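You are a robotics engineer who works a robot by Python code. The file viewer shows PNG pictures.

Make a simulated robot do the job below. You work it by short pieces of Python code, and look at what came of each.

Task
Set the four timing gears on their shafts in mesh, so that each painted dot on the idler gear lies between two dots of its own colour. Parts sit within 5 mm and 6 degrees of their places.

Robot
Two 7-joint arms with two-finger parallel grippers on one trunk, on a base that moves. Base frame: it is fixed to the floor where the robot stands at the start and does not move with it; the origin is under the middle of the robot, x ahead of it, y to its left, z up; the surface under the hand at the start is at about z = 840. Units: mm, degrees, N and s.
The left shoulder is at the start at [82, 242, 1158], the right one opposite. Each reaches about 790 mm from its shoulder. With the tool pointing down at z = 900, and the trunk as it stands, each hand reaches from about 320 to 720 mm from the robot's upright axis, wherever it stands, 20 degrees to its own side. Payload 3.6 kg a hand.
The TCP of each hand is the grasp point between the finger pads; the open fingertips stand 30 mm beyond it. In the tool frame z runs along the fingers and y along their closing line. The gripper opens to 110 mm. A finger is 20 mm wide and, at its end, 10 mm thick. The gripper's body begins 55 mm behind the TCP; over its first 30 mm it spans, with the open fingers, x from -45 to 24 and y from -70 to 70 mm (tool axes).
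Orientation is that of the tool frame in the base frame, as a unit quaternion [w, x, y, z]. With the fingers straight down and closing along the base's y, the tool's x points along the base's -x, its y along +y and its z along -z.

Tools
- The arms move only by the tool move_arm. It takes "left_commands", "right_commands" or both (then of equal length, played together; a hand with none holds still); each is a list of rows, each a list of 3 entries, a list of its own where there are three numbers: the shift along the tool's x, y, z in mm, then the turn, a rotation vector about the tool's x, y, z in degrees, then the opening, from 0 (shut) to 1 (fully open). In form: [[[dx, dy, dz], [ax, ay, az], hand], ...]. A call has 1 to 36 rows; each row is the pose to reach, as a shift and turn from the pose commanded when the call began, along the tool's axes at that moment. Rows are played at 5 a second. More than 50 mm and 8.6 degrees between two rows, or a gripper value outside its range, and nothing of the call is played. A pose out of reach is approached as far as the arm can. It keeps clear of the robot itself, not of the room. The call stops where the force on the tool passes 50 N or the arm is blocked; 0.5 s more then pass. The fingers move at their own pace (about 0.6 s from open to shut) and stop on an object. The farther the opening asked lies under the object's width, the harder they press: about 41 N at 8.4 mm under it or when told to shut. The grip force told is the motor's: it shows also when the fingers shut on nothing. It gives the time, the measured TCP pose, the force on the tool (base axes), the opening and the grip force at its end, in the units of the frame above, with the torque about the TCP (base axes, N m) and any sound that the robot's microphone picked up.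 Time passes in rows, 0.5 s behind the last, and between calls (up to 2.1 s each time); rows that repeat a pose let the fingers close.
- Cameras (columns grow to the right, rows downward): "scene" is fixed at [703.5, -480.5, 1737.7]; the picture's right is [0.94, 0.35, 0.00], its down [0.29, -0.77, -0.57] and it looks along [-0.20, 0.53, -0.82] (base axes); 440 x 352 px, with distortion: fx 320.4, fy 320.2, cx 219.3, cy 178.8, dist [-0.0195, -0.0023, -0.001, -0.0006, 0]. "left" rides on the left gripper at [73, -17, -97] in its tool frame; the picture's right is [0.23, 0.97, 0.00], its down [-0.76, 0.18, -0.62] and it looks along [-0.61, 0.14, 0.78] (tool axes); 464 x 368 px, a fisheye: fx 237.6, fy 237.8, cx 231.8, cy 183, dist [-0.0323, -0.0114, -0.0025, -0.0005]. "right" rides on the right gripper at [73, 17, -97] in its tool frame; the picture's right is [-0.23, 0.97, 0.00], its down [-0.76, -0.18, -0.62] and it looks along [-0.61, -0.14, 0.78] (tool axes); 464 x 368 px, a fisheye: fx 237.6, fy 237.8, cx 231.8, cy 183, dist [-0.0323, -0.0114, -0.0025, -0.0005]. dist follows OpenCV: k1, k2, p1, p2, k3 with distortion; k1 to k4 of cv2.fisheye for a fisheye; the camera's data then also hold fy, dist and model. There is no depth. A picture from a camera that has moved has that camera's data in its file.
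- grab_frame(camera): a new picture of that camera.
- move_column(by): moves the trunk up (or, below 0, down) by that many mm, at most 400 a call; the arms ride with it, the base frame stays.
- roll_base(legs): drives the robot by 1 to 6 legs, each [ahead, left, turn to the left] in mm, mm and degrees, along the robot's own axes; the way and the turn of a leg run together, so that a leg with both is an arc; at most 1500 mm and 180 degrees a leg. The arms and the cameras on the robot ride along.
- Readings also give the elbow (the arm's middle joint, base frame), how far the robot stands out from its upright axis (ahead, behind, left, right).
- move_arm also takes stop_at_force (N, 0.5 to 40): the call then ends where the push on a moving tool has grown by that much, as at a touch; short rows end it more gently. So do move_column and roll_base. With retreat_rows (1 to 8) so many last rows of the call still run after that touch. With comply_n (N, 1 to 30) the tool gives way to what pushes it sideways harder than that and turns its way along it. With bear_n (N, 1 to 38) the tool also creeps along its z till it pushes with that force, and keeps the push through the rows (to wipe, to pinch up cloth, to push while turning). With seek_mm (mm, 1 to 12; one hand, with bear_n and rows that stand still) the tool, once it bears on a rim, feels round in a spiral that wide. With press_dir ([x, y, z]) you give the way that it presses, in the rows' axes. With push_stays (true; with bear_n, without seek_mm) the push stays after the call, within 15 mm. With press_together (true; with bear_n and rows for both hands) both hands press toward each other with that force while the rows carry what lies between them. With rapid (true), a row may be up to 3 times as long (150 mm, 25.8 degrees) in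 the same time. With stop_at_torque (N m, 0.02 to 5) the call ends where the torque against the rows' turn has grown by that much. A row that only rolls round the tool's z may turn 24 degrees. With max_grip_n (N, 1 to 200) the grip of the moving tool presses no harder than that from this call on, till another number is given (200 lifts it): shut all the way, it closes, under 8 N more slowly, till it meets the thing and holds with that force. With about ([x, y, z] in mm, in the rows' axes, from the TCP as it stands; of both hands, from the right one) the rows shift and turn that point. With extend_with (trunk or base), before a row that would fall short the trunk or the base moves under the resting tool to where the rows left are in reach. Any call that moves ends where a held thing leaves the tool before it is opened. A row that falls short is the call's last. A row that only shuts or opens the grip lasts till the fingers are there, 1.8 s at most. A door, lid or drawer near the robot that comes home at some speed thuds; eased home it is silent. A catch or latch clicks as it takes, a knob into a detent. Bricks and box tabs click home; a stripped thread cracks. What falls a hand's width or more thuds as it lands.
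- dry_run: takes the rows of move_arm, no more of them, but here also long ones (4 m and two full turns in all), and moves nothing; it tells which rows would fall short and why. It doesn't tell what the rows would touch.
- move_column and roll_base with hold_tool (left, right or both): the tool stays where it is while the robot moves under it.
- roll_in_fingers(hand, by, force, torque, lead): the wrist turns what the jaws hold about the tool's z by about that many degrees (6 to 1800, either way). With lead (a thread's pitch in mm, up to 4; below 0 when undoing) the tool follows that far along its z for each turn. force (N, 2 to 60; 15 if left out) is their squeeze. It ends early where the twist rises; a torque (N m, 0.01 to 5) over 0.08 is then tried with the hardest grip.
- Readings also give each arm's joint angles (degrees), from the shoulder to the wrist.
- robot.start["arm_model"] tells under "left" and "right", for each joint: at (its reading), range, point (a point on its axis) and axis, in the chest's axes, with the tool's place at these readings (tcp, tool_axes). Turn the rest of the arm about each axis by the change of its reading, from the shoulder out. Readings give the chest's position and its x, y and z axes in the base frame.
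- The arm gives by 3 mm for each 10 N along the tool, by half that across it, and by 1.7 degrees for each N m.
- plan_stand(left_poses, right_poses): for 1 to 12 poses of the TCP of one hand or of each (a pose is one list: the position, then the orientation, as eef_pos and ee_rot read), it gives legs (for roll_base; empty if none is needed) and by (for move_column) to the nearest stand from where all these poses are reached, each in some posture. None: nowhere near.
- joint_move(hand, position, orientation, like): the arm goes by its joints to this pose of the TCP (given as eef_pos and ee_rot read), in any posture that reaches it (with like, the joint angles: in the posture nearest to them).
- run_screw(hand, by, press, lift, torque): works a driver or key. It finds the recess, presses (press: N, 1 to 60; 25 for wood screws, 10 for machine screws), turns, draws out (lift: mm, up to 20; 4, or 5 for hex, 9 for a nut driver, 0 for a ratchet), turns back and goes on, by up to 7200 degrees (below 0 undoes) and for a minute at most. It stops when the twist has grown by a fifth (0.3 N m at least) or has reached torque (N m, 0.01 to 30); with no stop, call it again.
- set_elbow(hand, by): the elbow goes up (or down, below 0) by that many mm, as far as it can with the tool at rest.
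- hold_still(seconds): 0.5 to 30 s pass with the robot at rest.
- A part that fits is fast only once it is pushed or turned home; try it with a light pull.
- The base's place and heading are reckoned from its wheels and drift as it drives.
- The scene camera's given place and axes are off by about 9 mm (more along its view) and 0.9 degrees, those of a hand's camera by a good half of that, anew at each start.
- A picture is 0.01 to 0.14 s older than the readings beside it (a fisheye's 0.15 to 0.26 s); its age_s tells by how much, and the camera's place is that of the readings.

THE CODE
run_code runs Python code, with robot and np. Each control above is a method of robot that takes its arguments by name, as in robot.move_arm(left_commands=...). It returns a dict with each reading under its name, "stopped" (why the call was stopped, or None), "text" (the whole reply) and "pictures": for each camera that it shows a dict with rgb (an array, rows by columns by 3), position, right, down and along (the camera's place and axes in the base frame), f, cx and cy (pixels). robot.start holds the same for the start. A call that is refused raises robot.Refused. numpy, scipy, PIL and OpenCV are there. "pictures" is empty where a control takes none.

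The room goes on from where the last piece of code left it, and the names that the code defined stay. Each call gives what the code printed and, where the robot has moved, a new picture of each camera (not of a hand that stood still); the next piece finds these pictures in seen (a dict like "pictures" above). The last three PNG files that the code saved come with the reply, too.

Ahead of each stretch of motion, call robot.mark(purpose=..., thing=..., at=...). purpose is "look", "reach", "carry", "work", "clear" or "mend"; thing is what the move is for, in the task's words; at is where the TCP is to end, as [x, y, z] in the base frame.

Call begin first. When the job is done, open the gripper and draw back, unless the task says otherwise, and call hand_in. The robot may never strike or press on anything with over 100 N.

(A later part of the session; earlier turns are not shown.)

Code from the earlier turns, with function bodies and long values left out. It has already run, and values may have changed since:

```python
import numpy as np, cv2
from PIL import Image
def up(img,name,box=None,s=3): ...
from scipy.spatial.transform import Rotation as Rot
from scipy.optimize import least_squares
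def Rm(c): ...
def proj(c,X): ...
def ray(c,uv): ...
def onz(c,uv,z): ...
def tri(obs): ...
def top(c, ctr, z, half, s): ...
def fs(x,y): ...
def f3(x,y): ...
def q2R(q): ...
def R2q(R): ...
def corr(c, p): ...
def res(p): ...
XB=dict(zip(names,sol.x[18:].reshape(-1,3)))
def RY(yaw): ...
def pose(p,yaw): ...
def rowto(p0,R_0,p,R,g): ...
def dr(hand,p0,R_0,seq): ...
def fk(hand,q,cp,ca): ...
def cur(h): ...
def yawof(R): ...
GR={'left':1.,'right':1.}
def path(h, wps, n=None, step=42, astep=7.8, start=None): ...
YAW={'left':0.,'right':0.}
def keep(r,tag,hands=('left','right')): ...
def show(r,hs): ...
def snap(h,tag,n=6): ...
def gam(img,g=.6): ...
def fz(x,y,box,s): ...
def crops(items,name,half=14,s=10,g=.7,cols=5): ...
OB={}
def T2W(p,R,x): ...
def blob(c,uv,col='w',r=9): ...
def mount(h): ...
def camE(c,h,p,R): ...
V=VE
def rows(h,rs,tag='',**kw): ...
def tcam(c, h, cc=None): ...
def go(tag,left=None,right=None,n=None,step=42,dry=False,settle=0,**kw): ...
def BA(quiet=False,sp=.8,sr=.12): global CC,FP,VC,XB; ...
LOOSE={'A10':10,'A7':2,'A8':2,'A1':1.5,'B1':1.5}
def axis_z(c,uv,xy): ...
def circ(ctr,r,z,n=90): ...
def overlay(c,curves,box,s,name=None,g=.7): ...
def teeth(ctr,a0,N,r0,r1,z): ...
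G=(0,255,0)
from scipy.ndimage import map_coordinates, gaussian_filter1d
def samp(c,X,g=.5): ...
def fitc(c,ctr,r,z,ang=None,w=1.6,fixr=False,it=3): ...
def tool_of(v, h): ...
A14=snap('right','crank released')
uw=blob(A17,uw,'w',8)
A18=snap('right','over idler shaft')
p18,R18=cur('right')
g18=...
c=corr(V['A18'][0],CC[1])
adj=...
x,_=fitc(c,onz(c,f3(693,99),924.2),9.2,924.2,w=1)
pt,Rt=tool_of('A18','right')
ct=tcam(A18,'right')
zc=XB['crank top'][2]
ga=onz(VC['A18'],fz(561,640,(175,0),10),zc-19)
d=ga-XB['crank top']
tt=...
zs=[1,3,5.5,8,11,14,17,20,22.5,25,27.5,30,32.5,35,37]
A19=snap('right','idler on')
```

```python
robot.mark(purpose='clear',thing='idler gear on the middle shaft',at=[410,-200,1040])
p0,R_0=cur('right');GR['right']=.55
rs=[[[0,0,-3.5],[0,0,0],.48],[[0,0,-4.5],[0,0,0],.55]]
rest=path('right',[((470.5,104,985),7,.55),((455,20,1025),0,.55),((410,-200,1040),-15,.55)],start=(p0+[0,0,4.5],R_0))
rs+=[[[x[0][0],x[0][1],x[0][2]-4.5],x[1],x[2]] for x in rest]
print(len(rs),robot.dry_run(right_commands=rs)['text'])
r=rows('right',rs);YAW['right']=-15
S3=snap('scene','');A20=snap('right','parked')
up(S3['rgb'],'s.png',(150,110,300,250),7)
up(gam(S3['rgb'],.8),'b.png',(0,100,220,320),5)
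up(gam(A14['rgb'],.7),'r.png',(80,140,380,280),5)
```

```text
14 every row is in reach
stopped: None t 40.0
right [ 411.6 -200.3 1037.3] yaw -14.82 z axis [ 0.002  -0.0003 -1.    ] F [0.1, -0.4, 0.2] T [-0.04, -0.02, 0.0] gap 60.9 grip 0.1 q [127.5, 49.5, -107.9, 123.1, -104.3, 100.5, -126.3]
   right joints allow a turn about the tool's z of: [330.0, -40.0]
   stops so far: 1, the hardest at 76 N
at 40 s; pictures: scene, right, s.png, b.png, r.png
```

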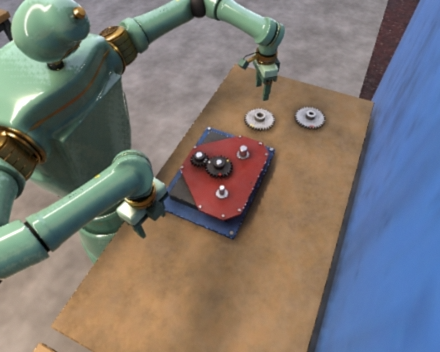

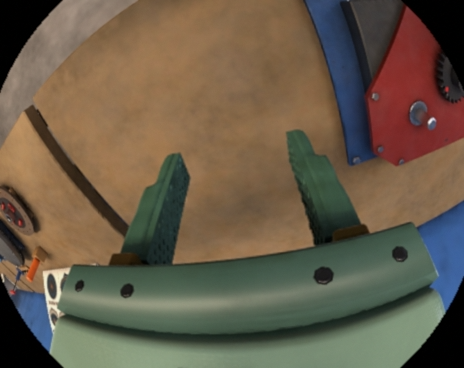

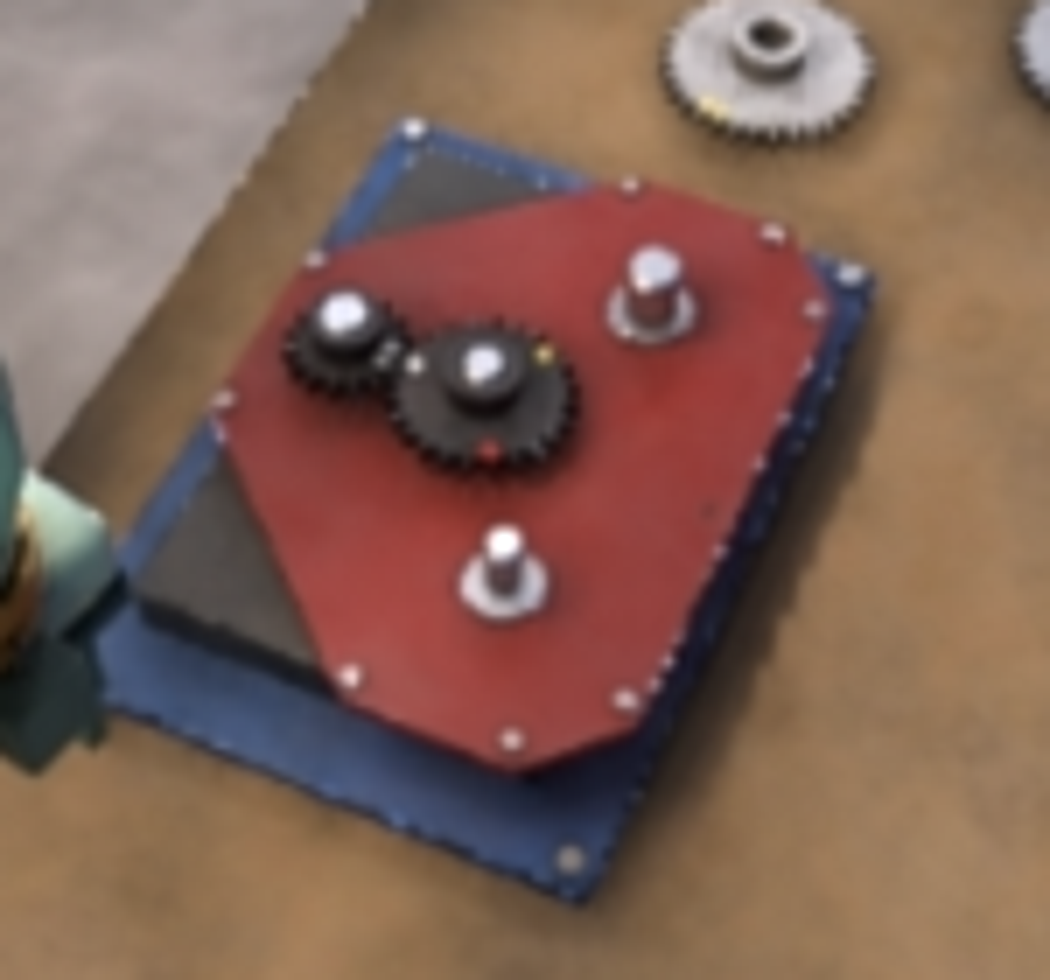

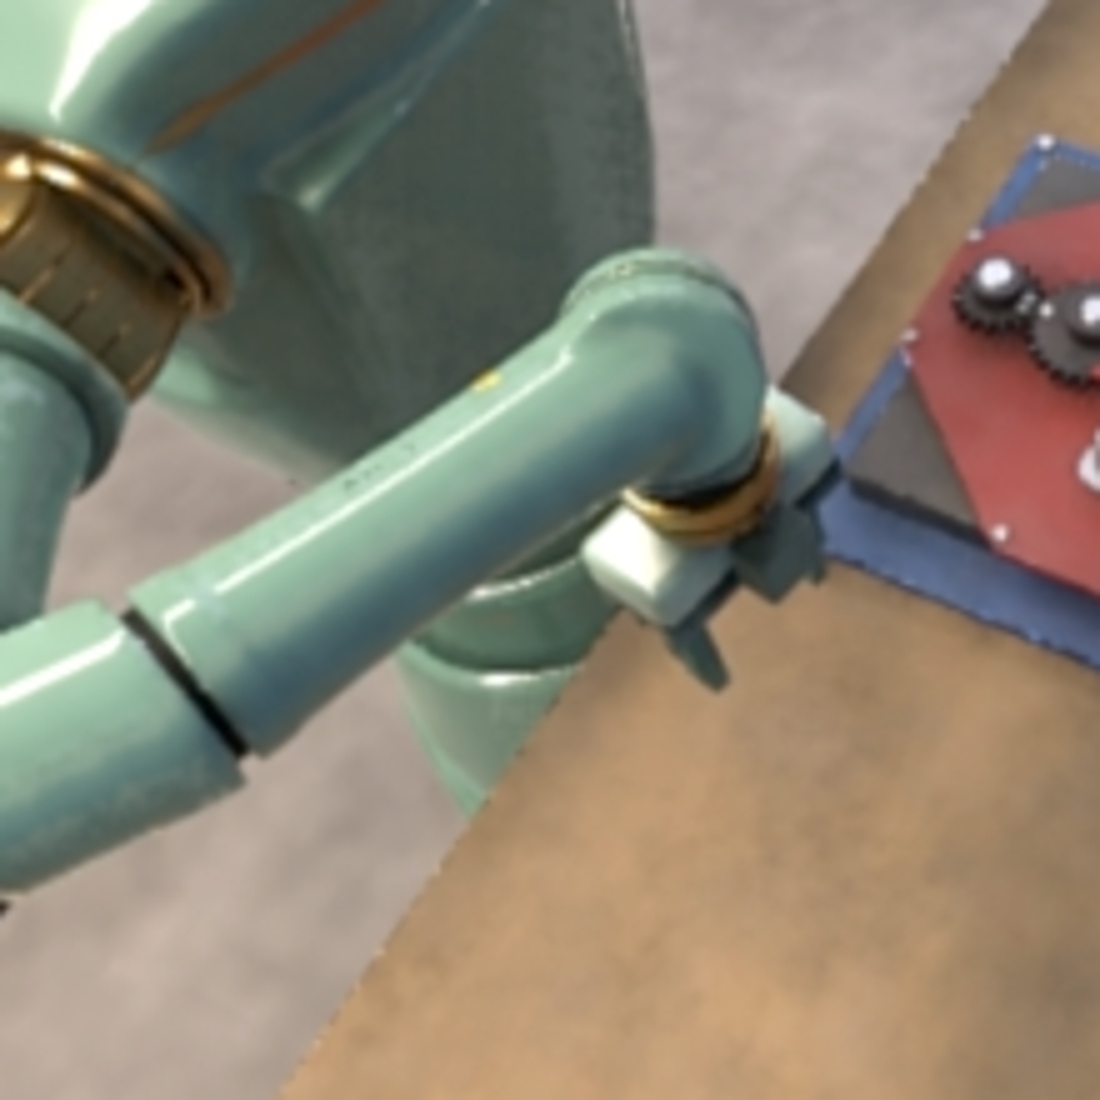

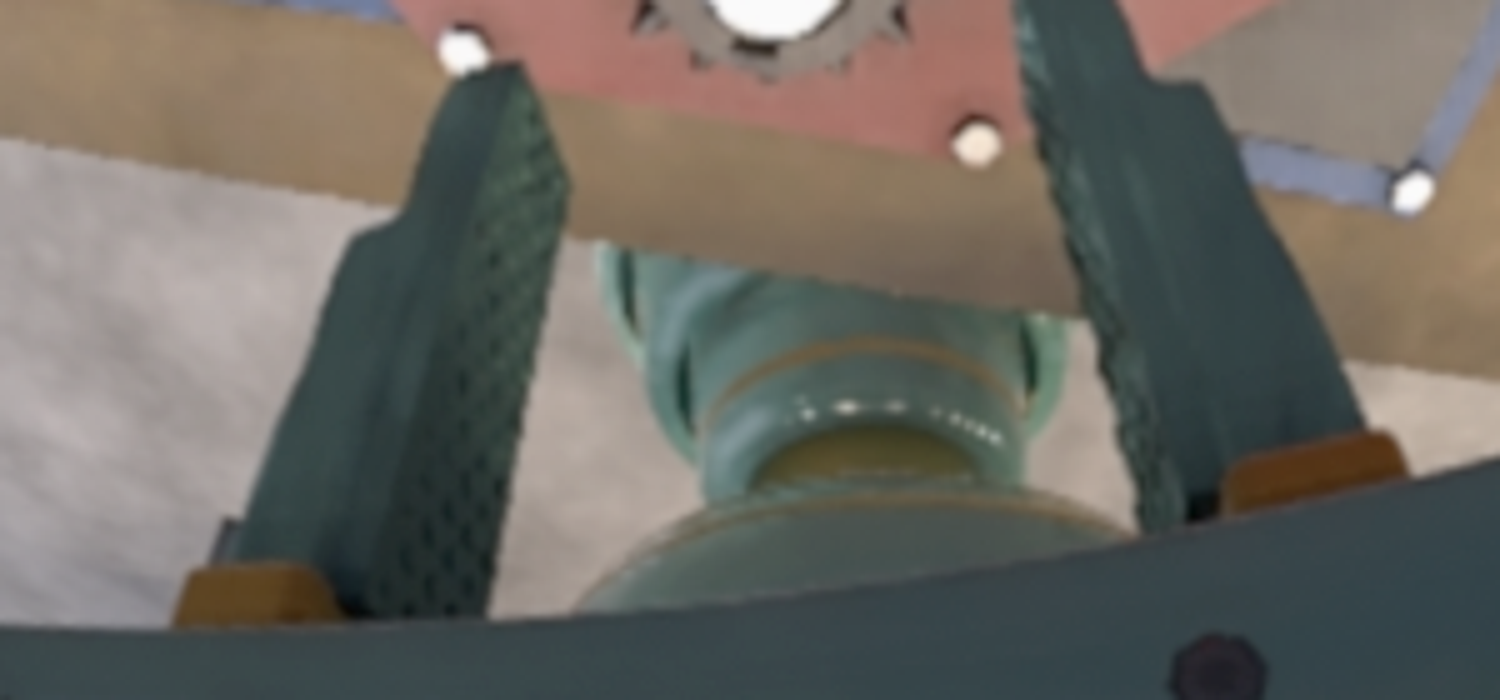

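```python
B2=snap('left','over yel 2');pB2,RB2=cur('left')
V['B2']=(camE(B2,'left',pB2,RB2),2);c=corr(V['B2'][0],CC[2])
uy=[blob(B2,OB[k]['B1'],'y',4.5) for k in ('yd1','yd2')];print(uy,OB['yd1']['B1'],OB['yd2']['B1'],pB2)
for z in (849,851,853):
    a=fitc(c,XB['yel hub'],51.6,z,w=1.8,it=5);b=fitc(c,XB['yel hub'],21,z+16,it=5);b2=fitc(c,XB['yel hub'],14,z+16,it=5);print(z,a[0].round(2),a[1].round(2),b[0].round(2),b2[0].round(2))
print(XB['yel hub'])
D=[onz(c,u,851) for u in uy];m=(D[0]+D[1])/2-XB['yel hub'];print(np.degrees(np.arctan2(m[1],m[0])))
```

```text
[array([209.61829977,  58.08273411]), array([218.00297665,  54.45100121])] [209.08333333  57.91666667] [217.41666667  54.25      ] [ 515.5  407.2 1008.8]
849 [519.56 411.85  52.18] 0.15 [520.23 412.34  20.32] [520.22 412.01  12.42]
851 [519.13 411.37  51.76] 0.15 [519.75 411.82  20.14] [519.74 411.48  12.31]
853 [518.68 410.87  51.34] 0.15 [519.28 411.3   19.97] [519.26 410.96  12.2 ]
[518.4932599  412.59151498 866.48212187]
-107.38539453532019
at 40 s; pictures: none, as the robot has not moved
```

```python
for k,u in zip(('yd1','yd2'),uy): OB[k]['B2']=u
dr('left',*cur('left'),(((519.3,411.7,887),55),((519.3,411.7,960),55),((525,186,985),38),((525,186,940),38)))
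robot.mark(purpose='reach',thing='large gear with yellow dots',at=[519.3,411.7,884.5])
r=go('to yel',left=[((519.3,411.7,925),53,.56),((519.3,411.7,888),55,.56)],n=6,settle=2)
B3=snap('left','at yel');pB3,RB3=cur('left');ct=tcam(B3,'left')
for z in (34,36,38,40):
    a=fitc(ct,(0,0),51.6*(97+z)/134,z,ang=np.r_[-70:60:2,150:215:2],w=2.5,it=6);b=fitc(ct,a[0],20,z-16,w=1.5,it=5)
    print(z,a[0].round(2),a[1].round(2),b[0].round(2),b[1].round(2))
up(gam(B3['rgb'],.8),'l.png',(120,40,340,240),5)
```

```text
left [55, 55, 38, 38] every row is in reach
stopped: None t 41.6
left [520.1 411.9 888.2] yaw 54.77 z axis [ 0.0018  0.0009 -1.    ] F [0.5, 0.0, -0.1] T [-0.02, -0.01, 0.0] gap 62.5 grip 0.1 q [103.4, 61.3, -109.3, 86.9, 118.3, -87.8, 105.5]
   left joints allow a turn about the tool's z of: [280.0, -70.0]
   stops so far: 1, the hardest at 76 N
34 [ 1.67 -0.04 50.45] 0.1 [ 0.57  0.12 19.74] 0.07
36 [ 0.52  0.24 51.25] 0.1 [-0.77  0.43 20.1 ] 0.07
38 [-0.63  0.49 52.06] 0.1 [-2.11  0.74 20.46] 0.07
40 [-1.78  0.76 52.86] 0.1 [-3.45  1.05 20.82] 0.07
at 42 s; pictures: scene, left, l.png
```

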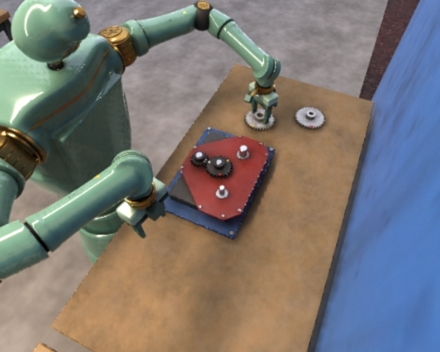

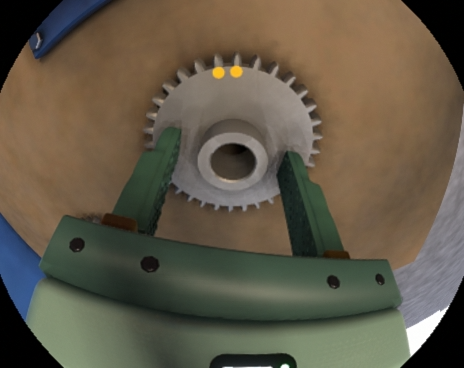

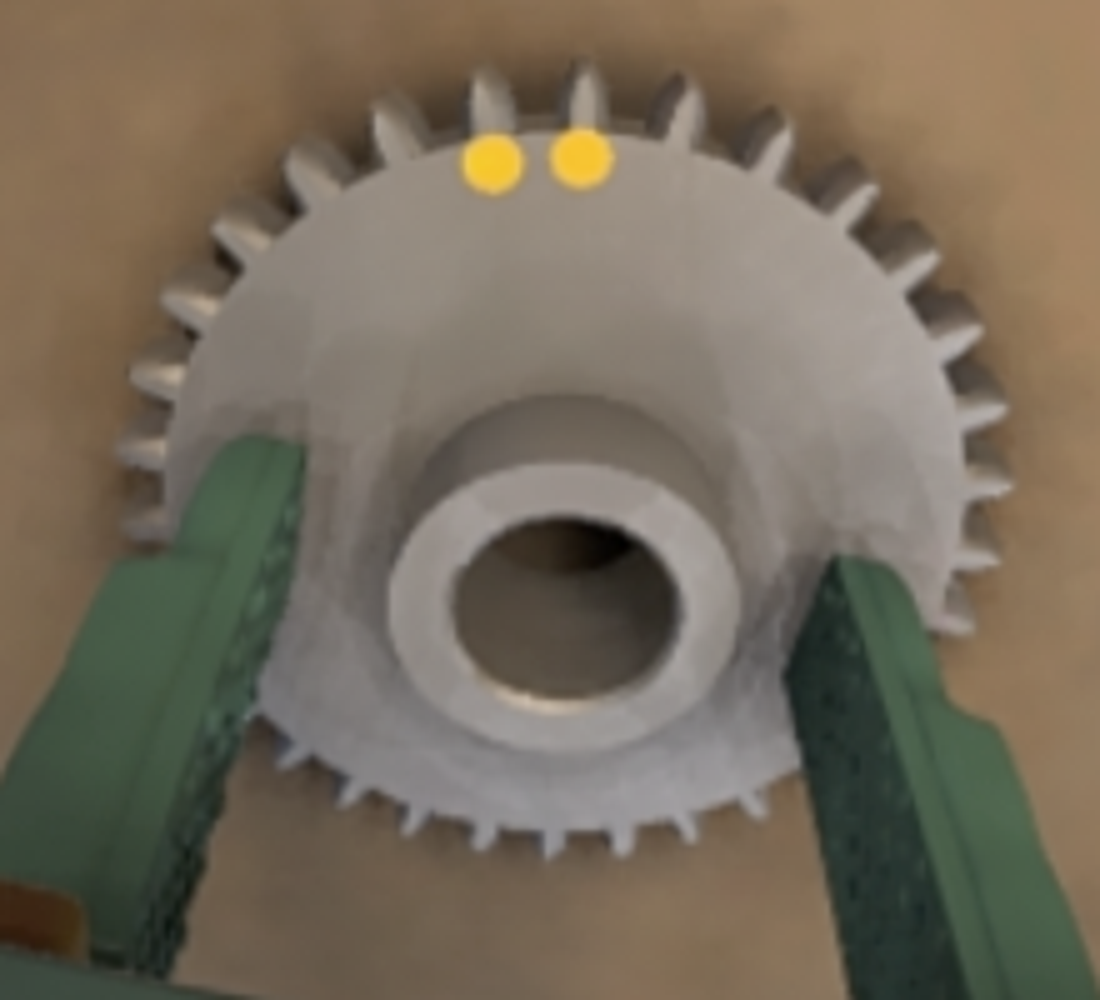

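```python
r=rows('left',[[[0,.3,3.5],[0,0,0],.48],[[0,.3,3.5],[0,0,0],0.]],max_grip_n=200)
B4=snap('left','yel gripped');pB4,RB4=cur('left');ct=tcam(B4,'left')
uyh=[blob(B4,fz(*u,(120,40),5)+[0,2],'y',8) for u in ((493,163),(582,157))];print(uyh)
for z in (32,34,36):
    a=fitc(ct,(0,0),51.6*(97+z)/130.5,z,ang=np.r_[-70:60:2,170:205:2],w=2.,it=6);b=fitc(ct,a[0],20,z-18,w=1.5,it=5)
    print(z,a[0].round(2),a[1].round(2),b[0].round(2),b[1].round(2))
up(gam(B4['rgb'],.8),'l.png',(120,40,340,240),5)
```

```text
stopped: None t 42.6
left [519.5 412.  886.7] yaw 55.03 z axis [ 0.0035  0.0018 -1.    ] F [1.6, 2.1, 4.8] T [0.07, -0.02, 0.0] gap 38.4 grip 41.3 q [103.2, 61.4, -109.2, 87.0, 117.8, -87.5, 105.6]
   left joints allow a turn about the tool's z of: [280.0, -70.0]
   stops so far: 1, the hardest at 76 N
[array([217.22253717,  72.25317938]), array([235.18767263,  71.13152001])]
32 [ 2.31 -0.66 50.11] 0.1 [ 2.5  -0.85 19.25] 0.08
34 [ 1.15 -0.4  50.92] 0.1 [ 1.15 -0.55 19.62] 0.06
36 [-0.02 -0.13 51.73] 0.11 [-0.21 -0.25 19.98] 0.07
at 43 s; pictures: scene, left, l.png
```

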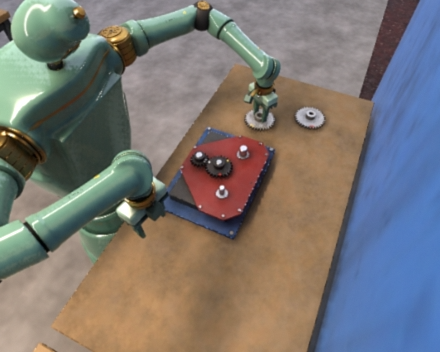

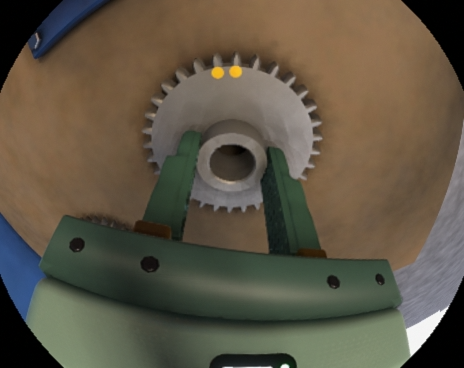

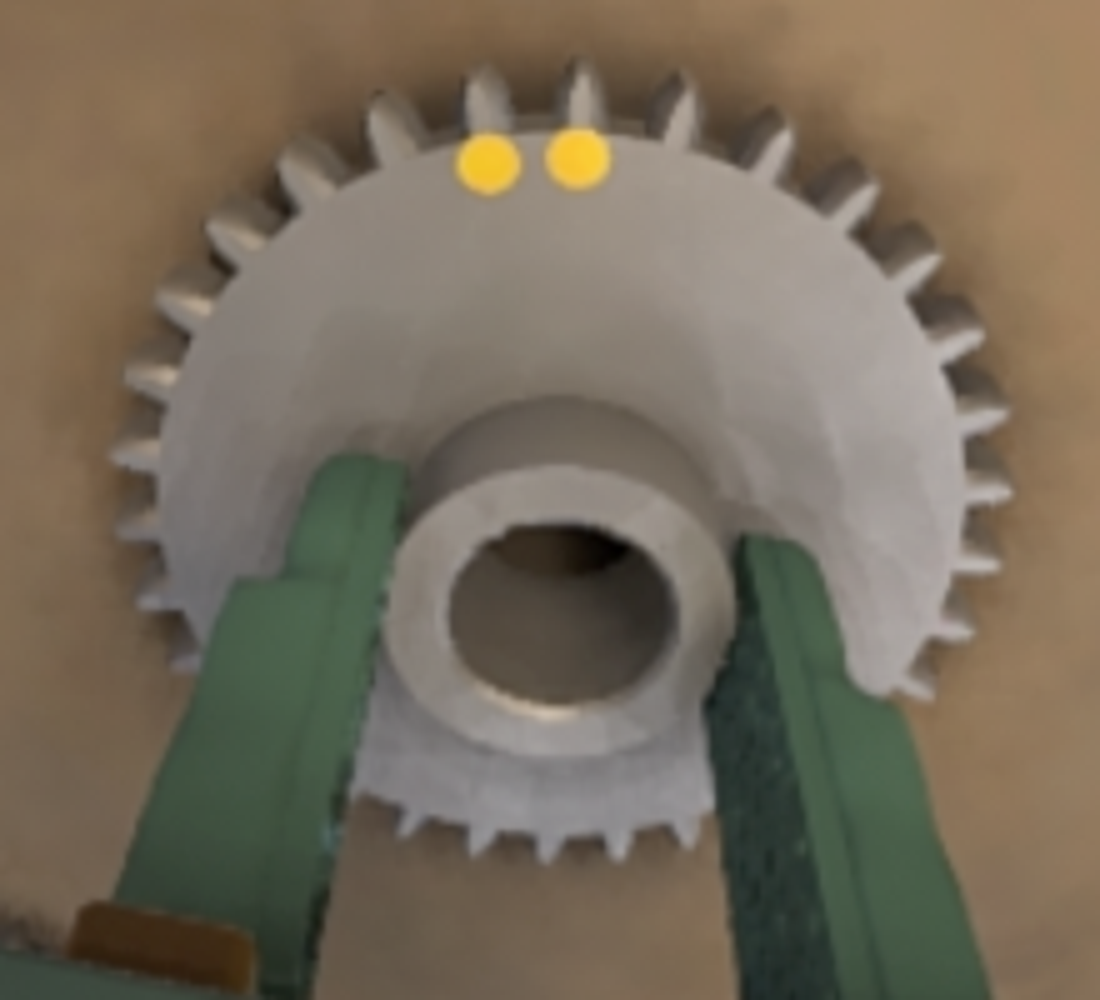

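```python
robot.mark(purpose='carry',thing='large gear with yellow dots to the thick shaft',at=[525,186,941])
r=go('lift yel',left=[((519.5,408,925),54,0)],n=5)
B5=snap('left','yel lifted');ct=tcam(B5,'left')
print([blob(B5,u,'y',8) for u in uyh])
for z in (36,):
    a=fitc(ct,(0,0),51.7,z,ang=np.r_[-70:60:2,170:205:2],w=2.,it=6);b=fitc(ct,a[0],20,z-18,w=1.5,it=5)
    print(z,a[0].round(2),a[1].round(2),b[0].round(2),b[1].round(2))
D=[onz(ct,blob(B5,u,'y',8),35.3) for u in uyh];m=(D[0]+D[1])/2-[a[0][0],a[0][1],0];print(D,np.degrees(np.arctan2(m[1],m[0])),np.hypot(*m[:2]))
```

```text
stopped: None t 44.5
left [518.6 408.5 924.3] yaw 54.16 z axis [-0.0036 -0.0018 -1.    ] F [-0.5, 0.3, -9.1] T [0.0, 0.03, -0.03] gap 38.5 grip 40.9 q [107.6, 62.2, -108.3, 89.0, 122.3, -94.2, 108.1]
   left joints allow a turn about the tool's z of: [290.0, -70.0]
   stops so far: 1, the hardest at 76 N
[array([217.48794574,  72.22030513]), array([235.41982355,  71.17526253])]
36 [-0.3  -0.13 51.9 ] 0.05 [-0.21 -0.23 20.03] 0.1
[array([ 45.19316521, -18.31562449,  35.3       ]), array([47.85362131, -9.14550744, 35.3       ])] -16.191695569068738 48.7585816104242
at 45 s; pictures: scene, left
```

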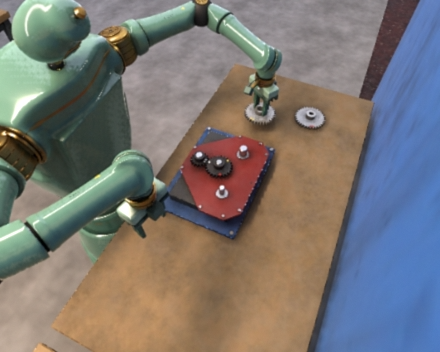

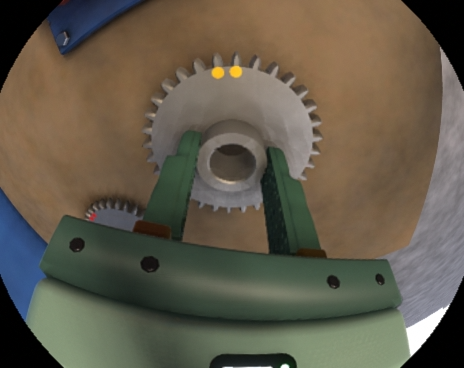

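```python
r=go('carry yel',left=[((520,345,975),49,0),((524.5,215,986),41,0),((525.2,185.5,979),40,0)],n=12,settle=2)
B6=snap('left','over big shaft');pB6,RB6=cur('left')
print([blob(B6,u,'y',8) for u in uyh])
V['B6']=(camE(B6,'left',pB6,RB6),2);c=corr(V['B6'][0],CC[2])
ks=['crank top','idler top','small top','rb3','rb4','rb5','rb6','rb7','rb8','rb2','bolt near L','bolt far L','red hub','bolt far R']
print({k:proj(c,XB[k]).round(1).tolist() for k in ks})
crops([(B6,proj(c,XB[k])) for k in ks],'c.png',half=20,s=5,g=.9,cols=7)
up(gam(B6['rgb'],.7),'l.png',None,3)
```

```text
stopped: None t 47.4
left [524.6 183.6 977.4] yaw 39.88 z axis [-0.0019 -0.0007 -1.    ] F [0.2, 0.7, -8.7] T [0.01, 0.0, 0.0] gap 38.5 grip 40.7 q [113.5, 36.8, -106.9, 95.8, 129.3, -96.4, 125.7]
   left joints allow a turn about the tool's z of: [330.0, -70.0]
   stops so far: 1, the hardest at 76 N
[array([217.51823075,  72.27256808]), array([235.45822308,  71.19910852])]
{'crank top': [320.4, -45.5], 'idler top': [223.1, -6.8], 'small top': [90.5, -31.9], 'rb3': [311.0, 158.2], 'rb4': [241.9, 193.1], 'rb5': [190.4, 184.0], 'rb6': [42.7, 15.4], 'rb7': [53.9, -27.7], 'rb8': [116.0, -79.6], 'rb2': [375.6, 0.5], 'bolt near L': [402.4, 105.8], 'bolt far L': [224.6, 196.6], 'red hub': [256.1, 287.3], 'bolt far R': [46.5, -11.0]}
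at 47 s; pictures: scene, left, c.png, l.png
```

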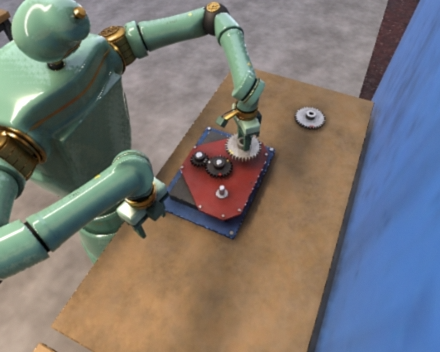

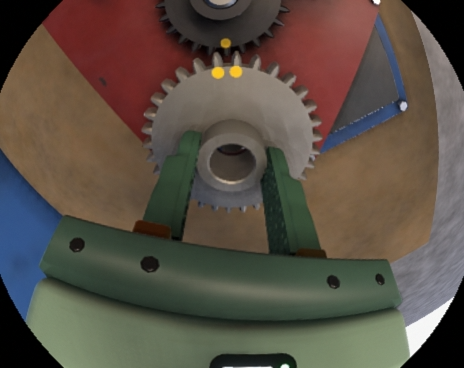

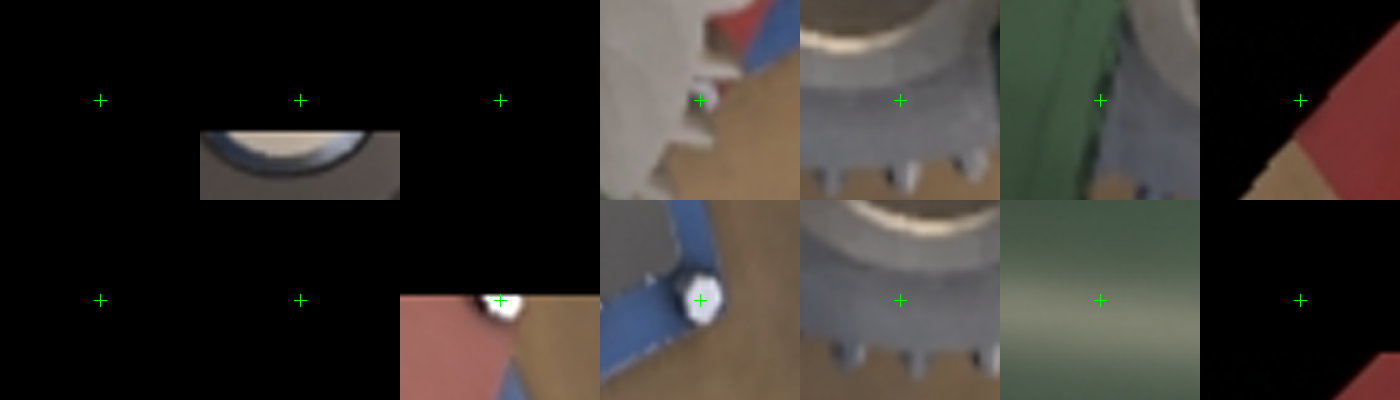

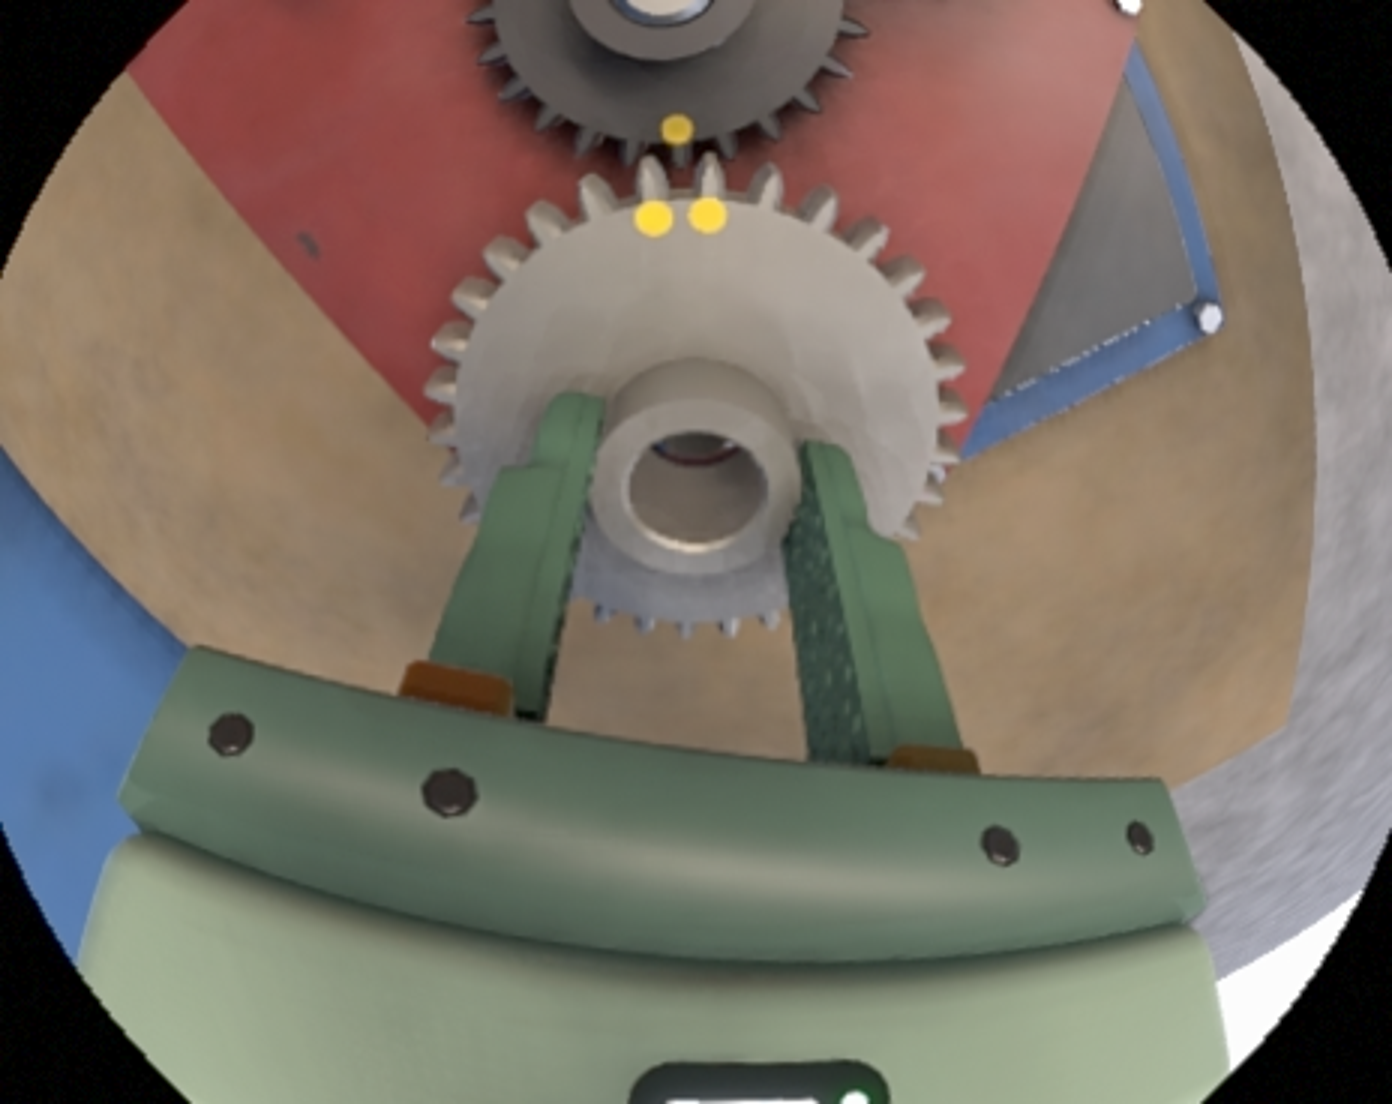

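```python
I_=XB['idler top'];Bg=XB['big top']
print('hub',fitc(c,I_,18,922,ang=np.arange(-10,125,3),w=2.5,it=6),fitc(c,I_,18,922,ang=np.arange(-10,125,3),w=2.5,it=6,fixr=True))
print('root',fitc(c,I_,37.65,904,ang=np.arange(-25,145,1.5),w=2.5,it=6),fitc(c,I_,37.65,904,ang=np.arange(-25,145,1.5),w=2.5,it=6,fixr=True))
yd=onz(c,blob(B6,f3(677,129),'y',7),904.5);print(yd,yd-I_)
ct=tcam(B6,'left')
cv=[(circ(Bg,10.2,924.4),G),(circ(Bg,12,922.6),(0,255,255)),(circ(I_,18,922),G),(circ(I_,37.65,904),(255,255,0)),(circ(I_,8.2,924.4),G)]
a=overlay(c,cv,(200,130,264,194),12);b=overlay(c,[],(200,130,264,194),12)
Image.fromarray(np.hstack([a,b])).save('l.png');overlay(c,cv,(150,0,300,90),10,'c.png');
print(fitc(VC['A18'],Bg,10.2,924.4,w=1.2),fitc(VC['A18'],XB['small top'],6.2,924.4,w=1.2))
```

```text
hub (array([471.66400482, 102.38038506,  18.34151254]), np.float64(0.050641513441398445)) (array([471.93030773, 102.6452624 ,  18.        ]), np.float64(0.05994589953691687))
root (array([471.58012965, 102.47439701,  38.48491795]), np.float64(0.09331172548271106)) (array([472.04714463, 103.347672  ,  37.65      ]), np.float64(0.15071721355446144))
[491.01794928 131.8628323  904.5       ] [ 20.27967463  27.68020816 -19.76433881]
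(array([526.57209444, 186.25216841,  10.5437577 ]), np.float64(0.18127555241581583)) (array([515.72145161,  15.67694694,   6.51974801]), np.float64(0.1414881286868952))
at 47 s; pictures: l.png, c.png
```

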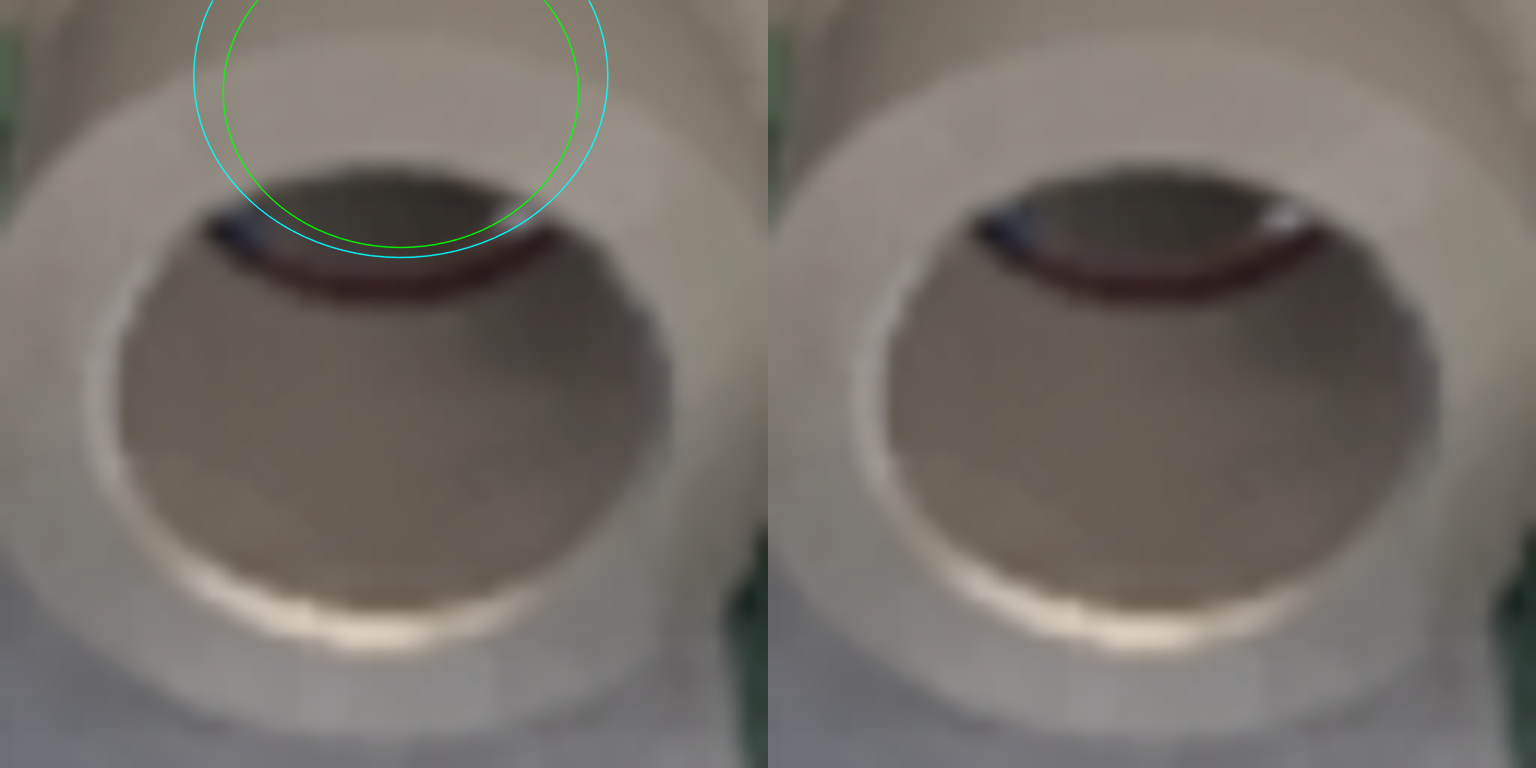

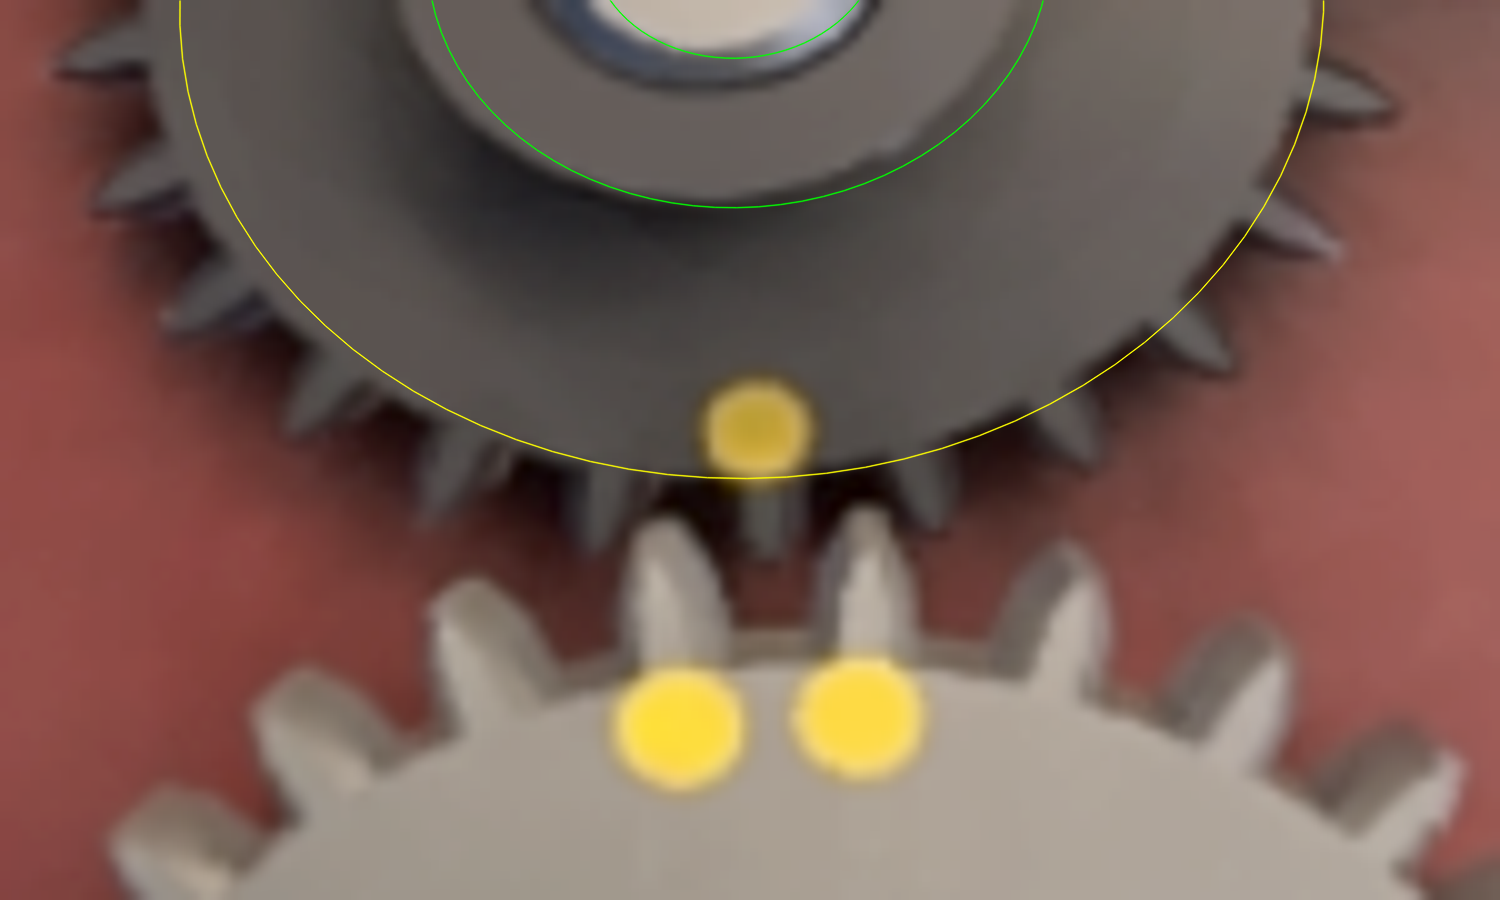

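```python
def edgepts(c,ctr,r,z,ang,w=1.2):
    a=np.radians(ang);t=np.arange(-w,w+.01,.05);n=np.c_[np.cos(a),np.sin(a)]
    X=np.zeros((len(a),len(t),3));X[...,:2]=np.asarray(ctr[:2])+n[:,None]*(r+t)[None,:,None];X[...,2]=z
    g=np.linalg.norm(gaussian_filter1d(samp(c,X),4,axis=1,order=1,mode='nearest'),axis=-1);k=g.argmax(1);ok=(k>1)&(k<len(t)-2)
    u=proj(c,X[np.arange(len(a)),k][ok]);return u[u[:,1]>1.5]
def fitpose(c,circles,points,rads=(),sp=3,sr=.25):
    def res(p):
        d=corr(c,p);r=[p/np.array([sp]*3+[sr]*3)]
        for ctr,rad,z,u,wt in circles: r.append((np.linalg.norm(onz(d,u,z)[:,:2]-ctr[:2],axis=1)-rad)/.2*wt*min(1,np.sqrt(10/len(u))))
        for X,u,sg in points: r.append((proj(d,X)-u)/sg)
        return np.concatenate(r)
    s=least_squares(res,np.zeros(6),loss='soft_l1');print('pose corr',s.x.round(2),'cost',round(s.cost,1));return corr(c,s.x)
def toolpose(cw,h):
    ct=tcam(cw,h);R=Rm(cw).T@Rm(ct);return cw['position']-R@ct['position'],R
cs=[(I_,18,922,edgepts(c,(471.66,102.38),18.34,922,np.arange(-10,125,3)),1),(I_,37.68,904,edgepts(c,(471.58,102.47),38.48,904,np.arange(-25,145,1.5)),1)]
sh=np.array([fz(*u,(200,130),12) for u in ((290,251),(335,267),(385,272),(435,266),(480,252),(520,232))])
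ps=[(XB['bolt near L'],proj(c,XB['bolt near L'])+[.4,-.2],.4),(XB['rb2'],proj(c,XB['rb2'])+[.2,0],1)]
for extra in ([],[(Bg,12,922.6,sh,.5)]):
    cf=fitpose(c,cs+extra,ps);pt,Rt=toolpose(cf,'left');print(pt.round(2),yawof(Rt),Rt[:,2].round(4),'shaft in tool',(Rt.T@(Bg-pt)).round(2))
    yd=onz(cf,blob(B6,f3(677,129),'y',7),904.5)-I_;print('idler yellow dir',np.degrees(np.arctan2(yd[1],yd[0])),np.hypot(*yd[:2]))
print(fitc(ct,(0,0),20,17.7),fitc(ct,(0,0),51.7,35.7,ang=np.r_[-70:60:2,170:205:2]))
```

```text
pose corr [ 1.3  -1.68  2.64 -0.04  0.03  0.13] cost 9.7
[523.78 184.76 974.35] 39.79691948834931 [-0.0029  0.001  -1.    ] shaft in tool [-1.64 -0.42 49.85]
idler yellow dir 56.50505091195661 34.588189582363285
pose corr [ 1.36 -1.5   2.38 -0.05 -0.04  0.16] cost 11.1
[523.84 184.7  974.67] 39.728005266358956 [-0.0023  0.0007 -1.    ] shaft in tool [-1.63 -0.3  50.17]
idler yellow dir 56.4115983166934 34.59788245971133
(array([-0.00515086, -0.32437255, 19.97028103]), np.float64(0.07172567235818625)) (array([-0.12092791, -0.18332012, 51.77703084]), np.float64(0.06778469462959208))
at 47 s; pictures: none, as the robot has not moved
```

```python
zs=[1,3,5.5,8,11,14,17,20,22.5,25,27.5,30,32.5,35,37.5,39.5]
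r=rows('left',[[[-1.6,-.1,z],[0,0,0],0.] for z in zs],stop_at_force=16)
B7=snap('left','yel on');pB7,RB7=cur('left')
up(gam(B7['rgb'],.7),'l.png',(135,0,335,220),6)
```

```text
stopped: None t 50.9
left [525.9 185.5 943.6] yaw 39.77 z axis [ 0.0044 -0.0005 -1.    ] F [-1.3, -1.6, 1.4] T [0.08, -0.07, -0.02] gap 38.5 grip 41.0 q [109.2, 36.8, -107.3, 95.4, 123.9, -92.6, 124.3]
   left joints allow a turn about the tool's z of: [330.0, -70.0]
   stops so far: 1, the hardest at 76 N
at 51 s; pictures: scene, left, l.png
```

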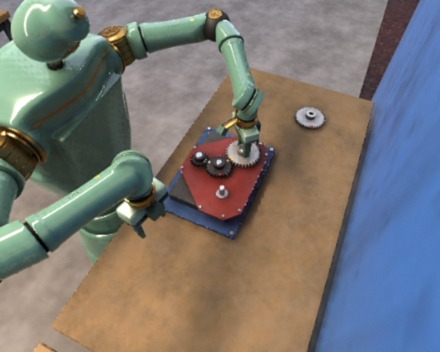

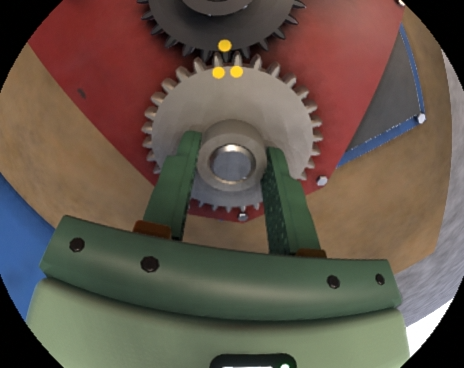

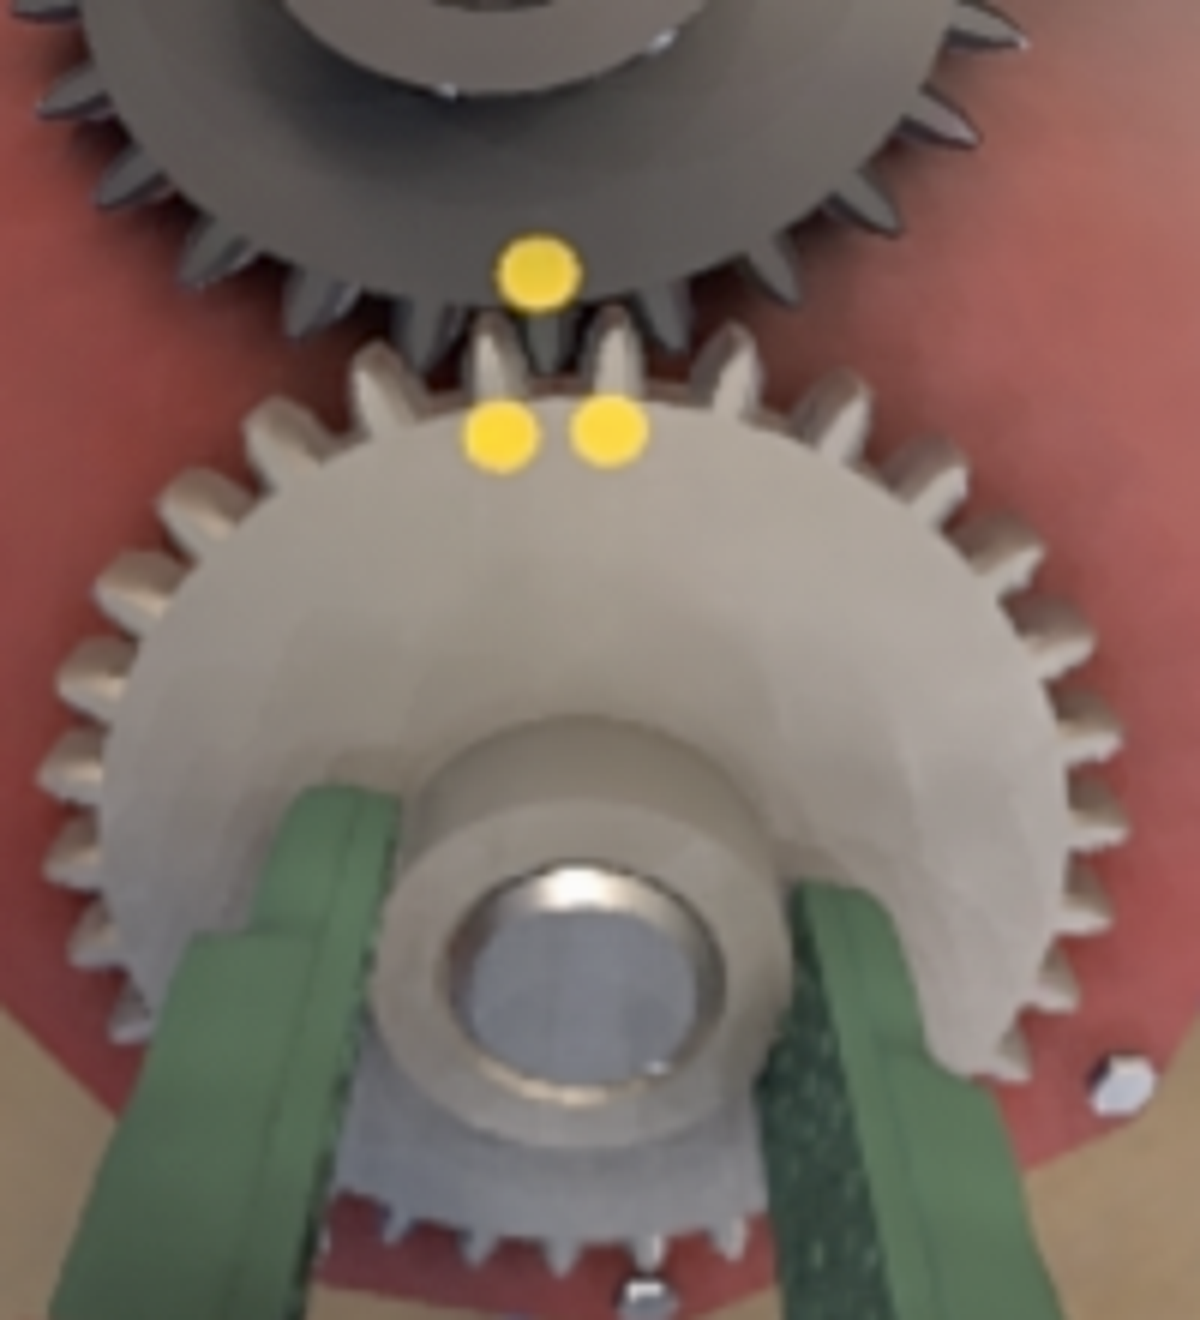

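```python
robot.mark(purpose='clear',thing='large gear with yellow dots on the thick shaft',at=[526,186,995])
r=rows('left',[[[0,0,-2],[0,0,0],.52],[[0,0,-3.5],[0,0,0],.56],[[0,0,-16],[0,0,0],.56],[[0,0,-40],[0,0,0],.55],[[0,0,-56],[0,0,0],.52]])
B8=snap('left','yel released')
up(gam(B8['rgb'],.7),'l.png',(135,0,335,200),6)
def invb(p,y,bx,by,th):
    q=Rot.from_euler('z',-th,degrees=True).apply(np.array(p,float)-[bx,by,0]);return q,y-th
for b in ((10,137,-20),(12,160,-20),(15,200,-15),(20,260,-10),(10,100,-25)):
    seq=[invb(p,y,*b) for p,y in (((600,400,990),60),((699.5,491,930),85),((699.5,491,884),85),((699.5,491,940),85),((640,330,995),30),((560,120,995),-45),((514.4,16.4,985),-90),((514.4,16.4,938),-90))]
    print(b,end=' ');dr('left',*cur('left'),seq)
```

```text
stopped: None t 52.5
left [526.4 186.7 994.8] yaw 39.88 z axis [-0.0019 -0.0007 -1.    ] F [0.2, 0.2, -0.6] T [0.01, -0.01, -0.03] gap 57.4 grip 0.1 q [115.4, 36.9, -106.6, 95.0, 132.0, -98.4, 125.4]
   left joints allow a turn about the tool's z of: [330.0, -70.0]
   stops so far: 1, the hardest at 76 N
(10, 137, -20) left [80, 105, 105, 105, 50, -25, -70, -70] every row is in reach
(12, 160, -20) left [80, 105, 105, 105, 50, -25, -70, -70] every row is in reach
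(15, 200, -15) left [75, 100, 100, 100, 45, -30, -75, -75] every row is in reach
(20, 260, -10) left [70, 95, 95, 95, 40, -35, -80, -80] left hand would fall short: row 7, 8 (row 7: joint 2 at its end (1 is at the shoulder); short by 15.0 mm and 6.0 degrees; the last pose is in reach with the trunk moved by -50.0 mm; with extend_with the robot looks for a place from which the rows are in reach)
(10, 100, -25) left [85, 110, 110, 110, 55, -20, -65, -65] every row is in reach
at 52 s; pictures: scene, left, l.png
```

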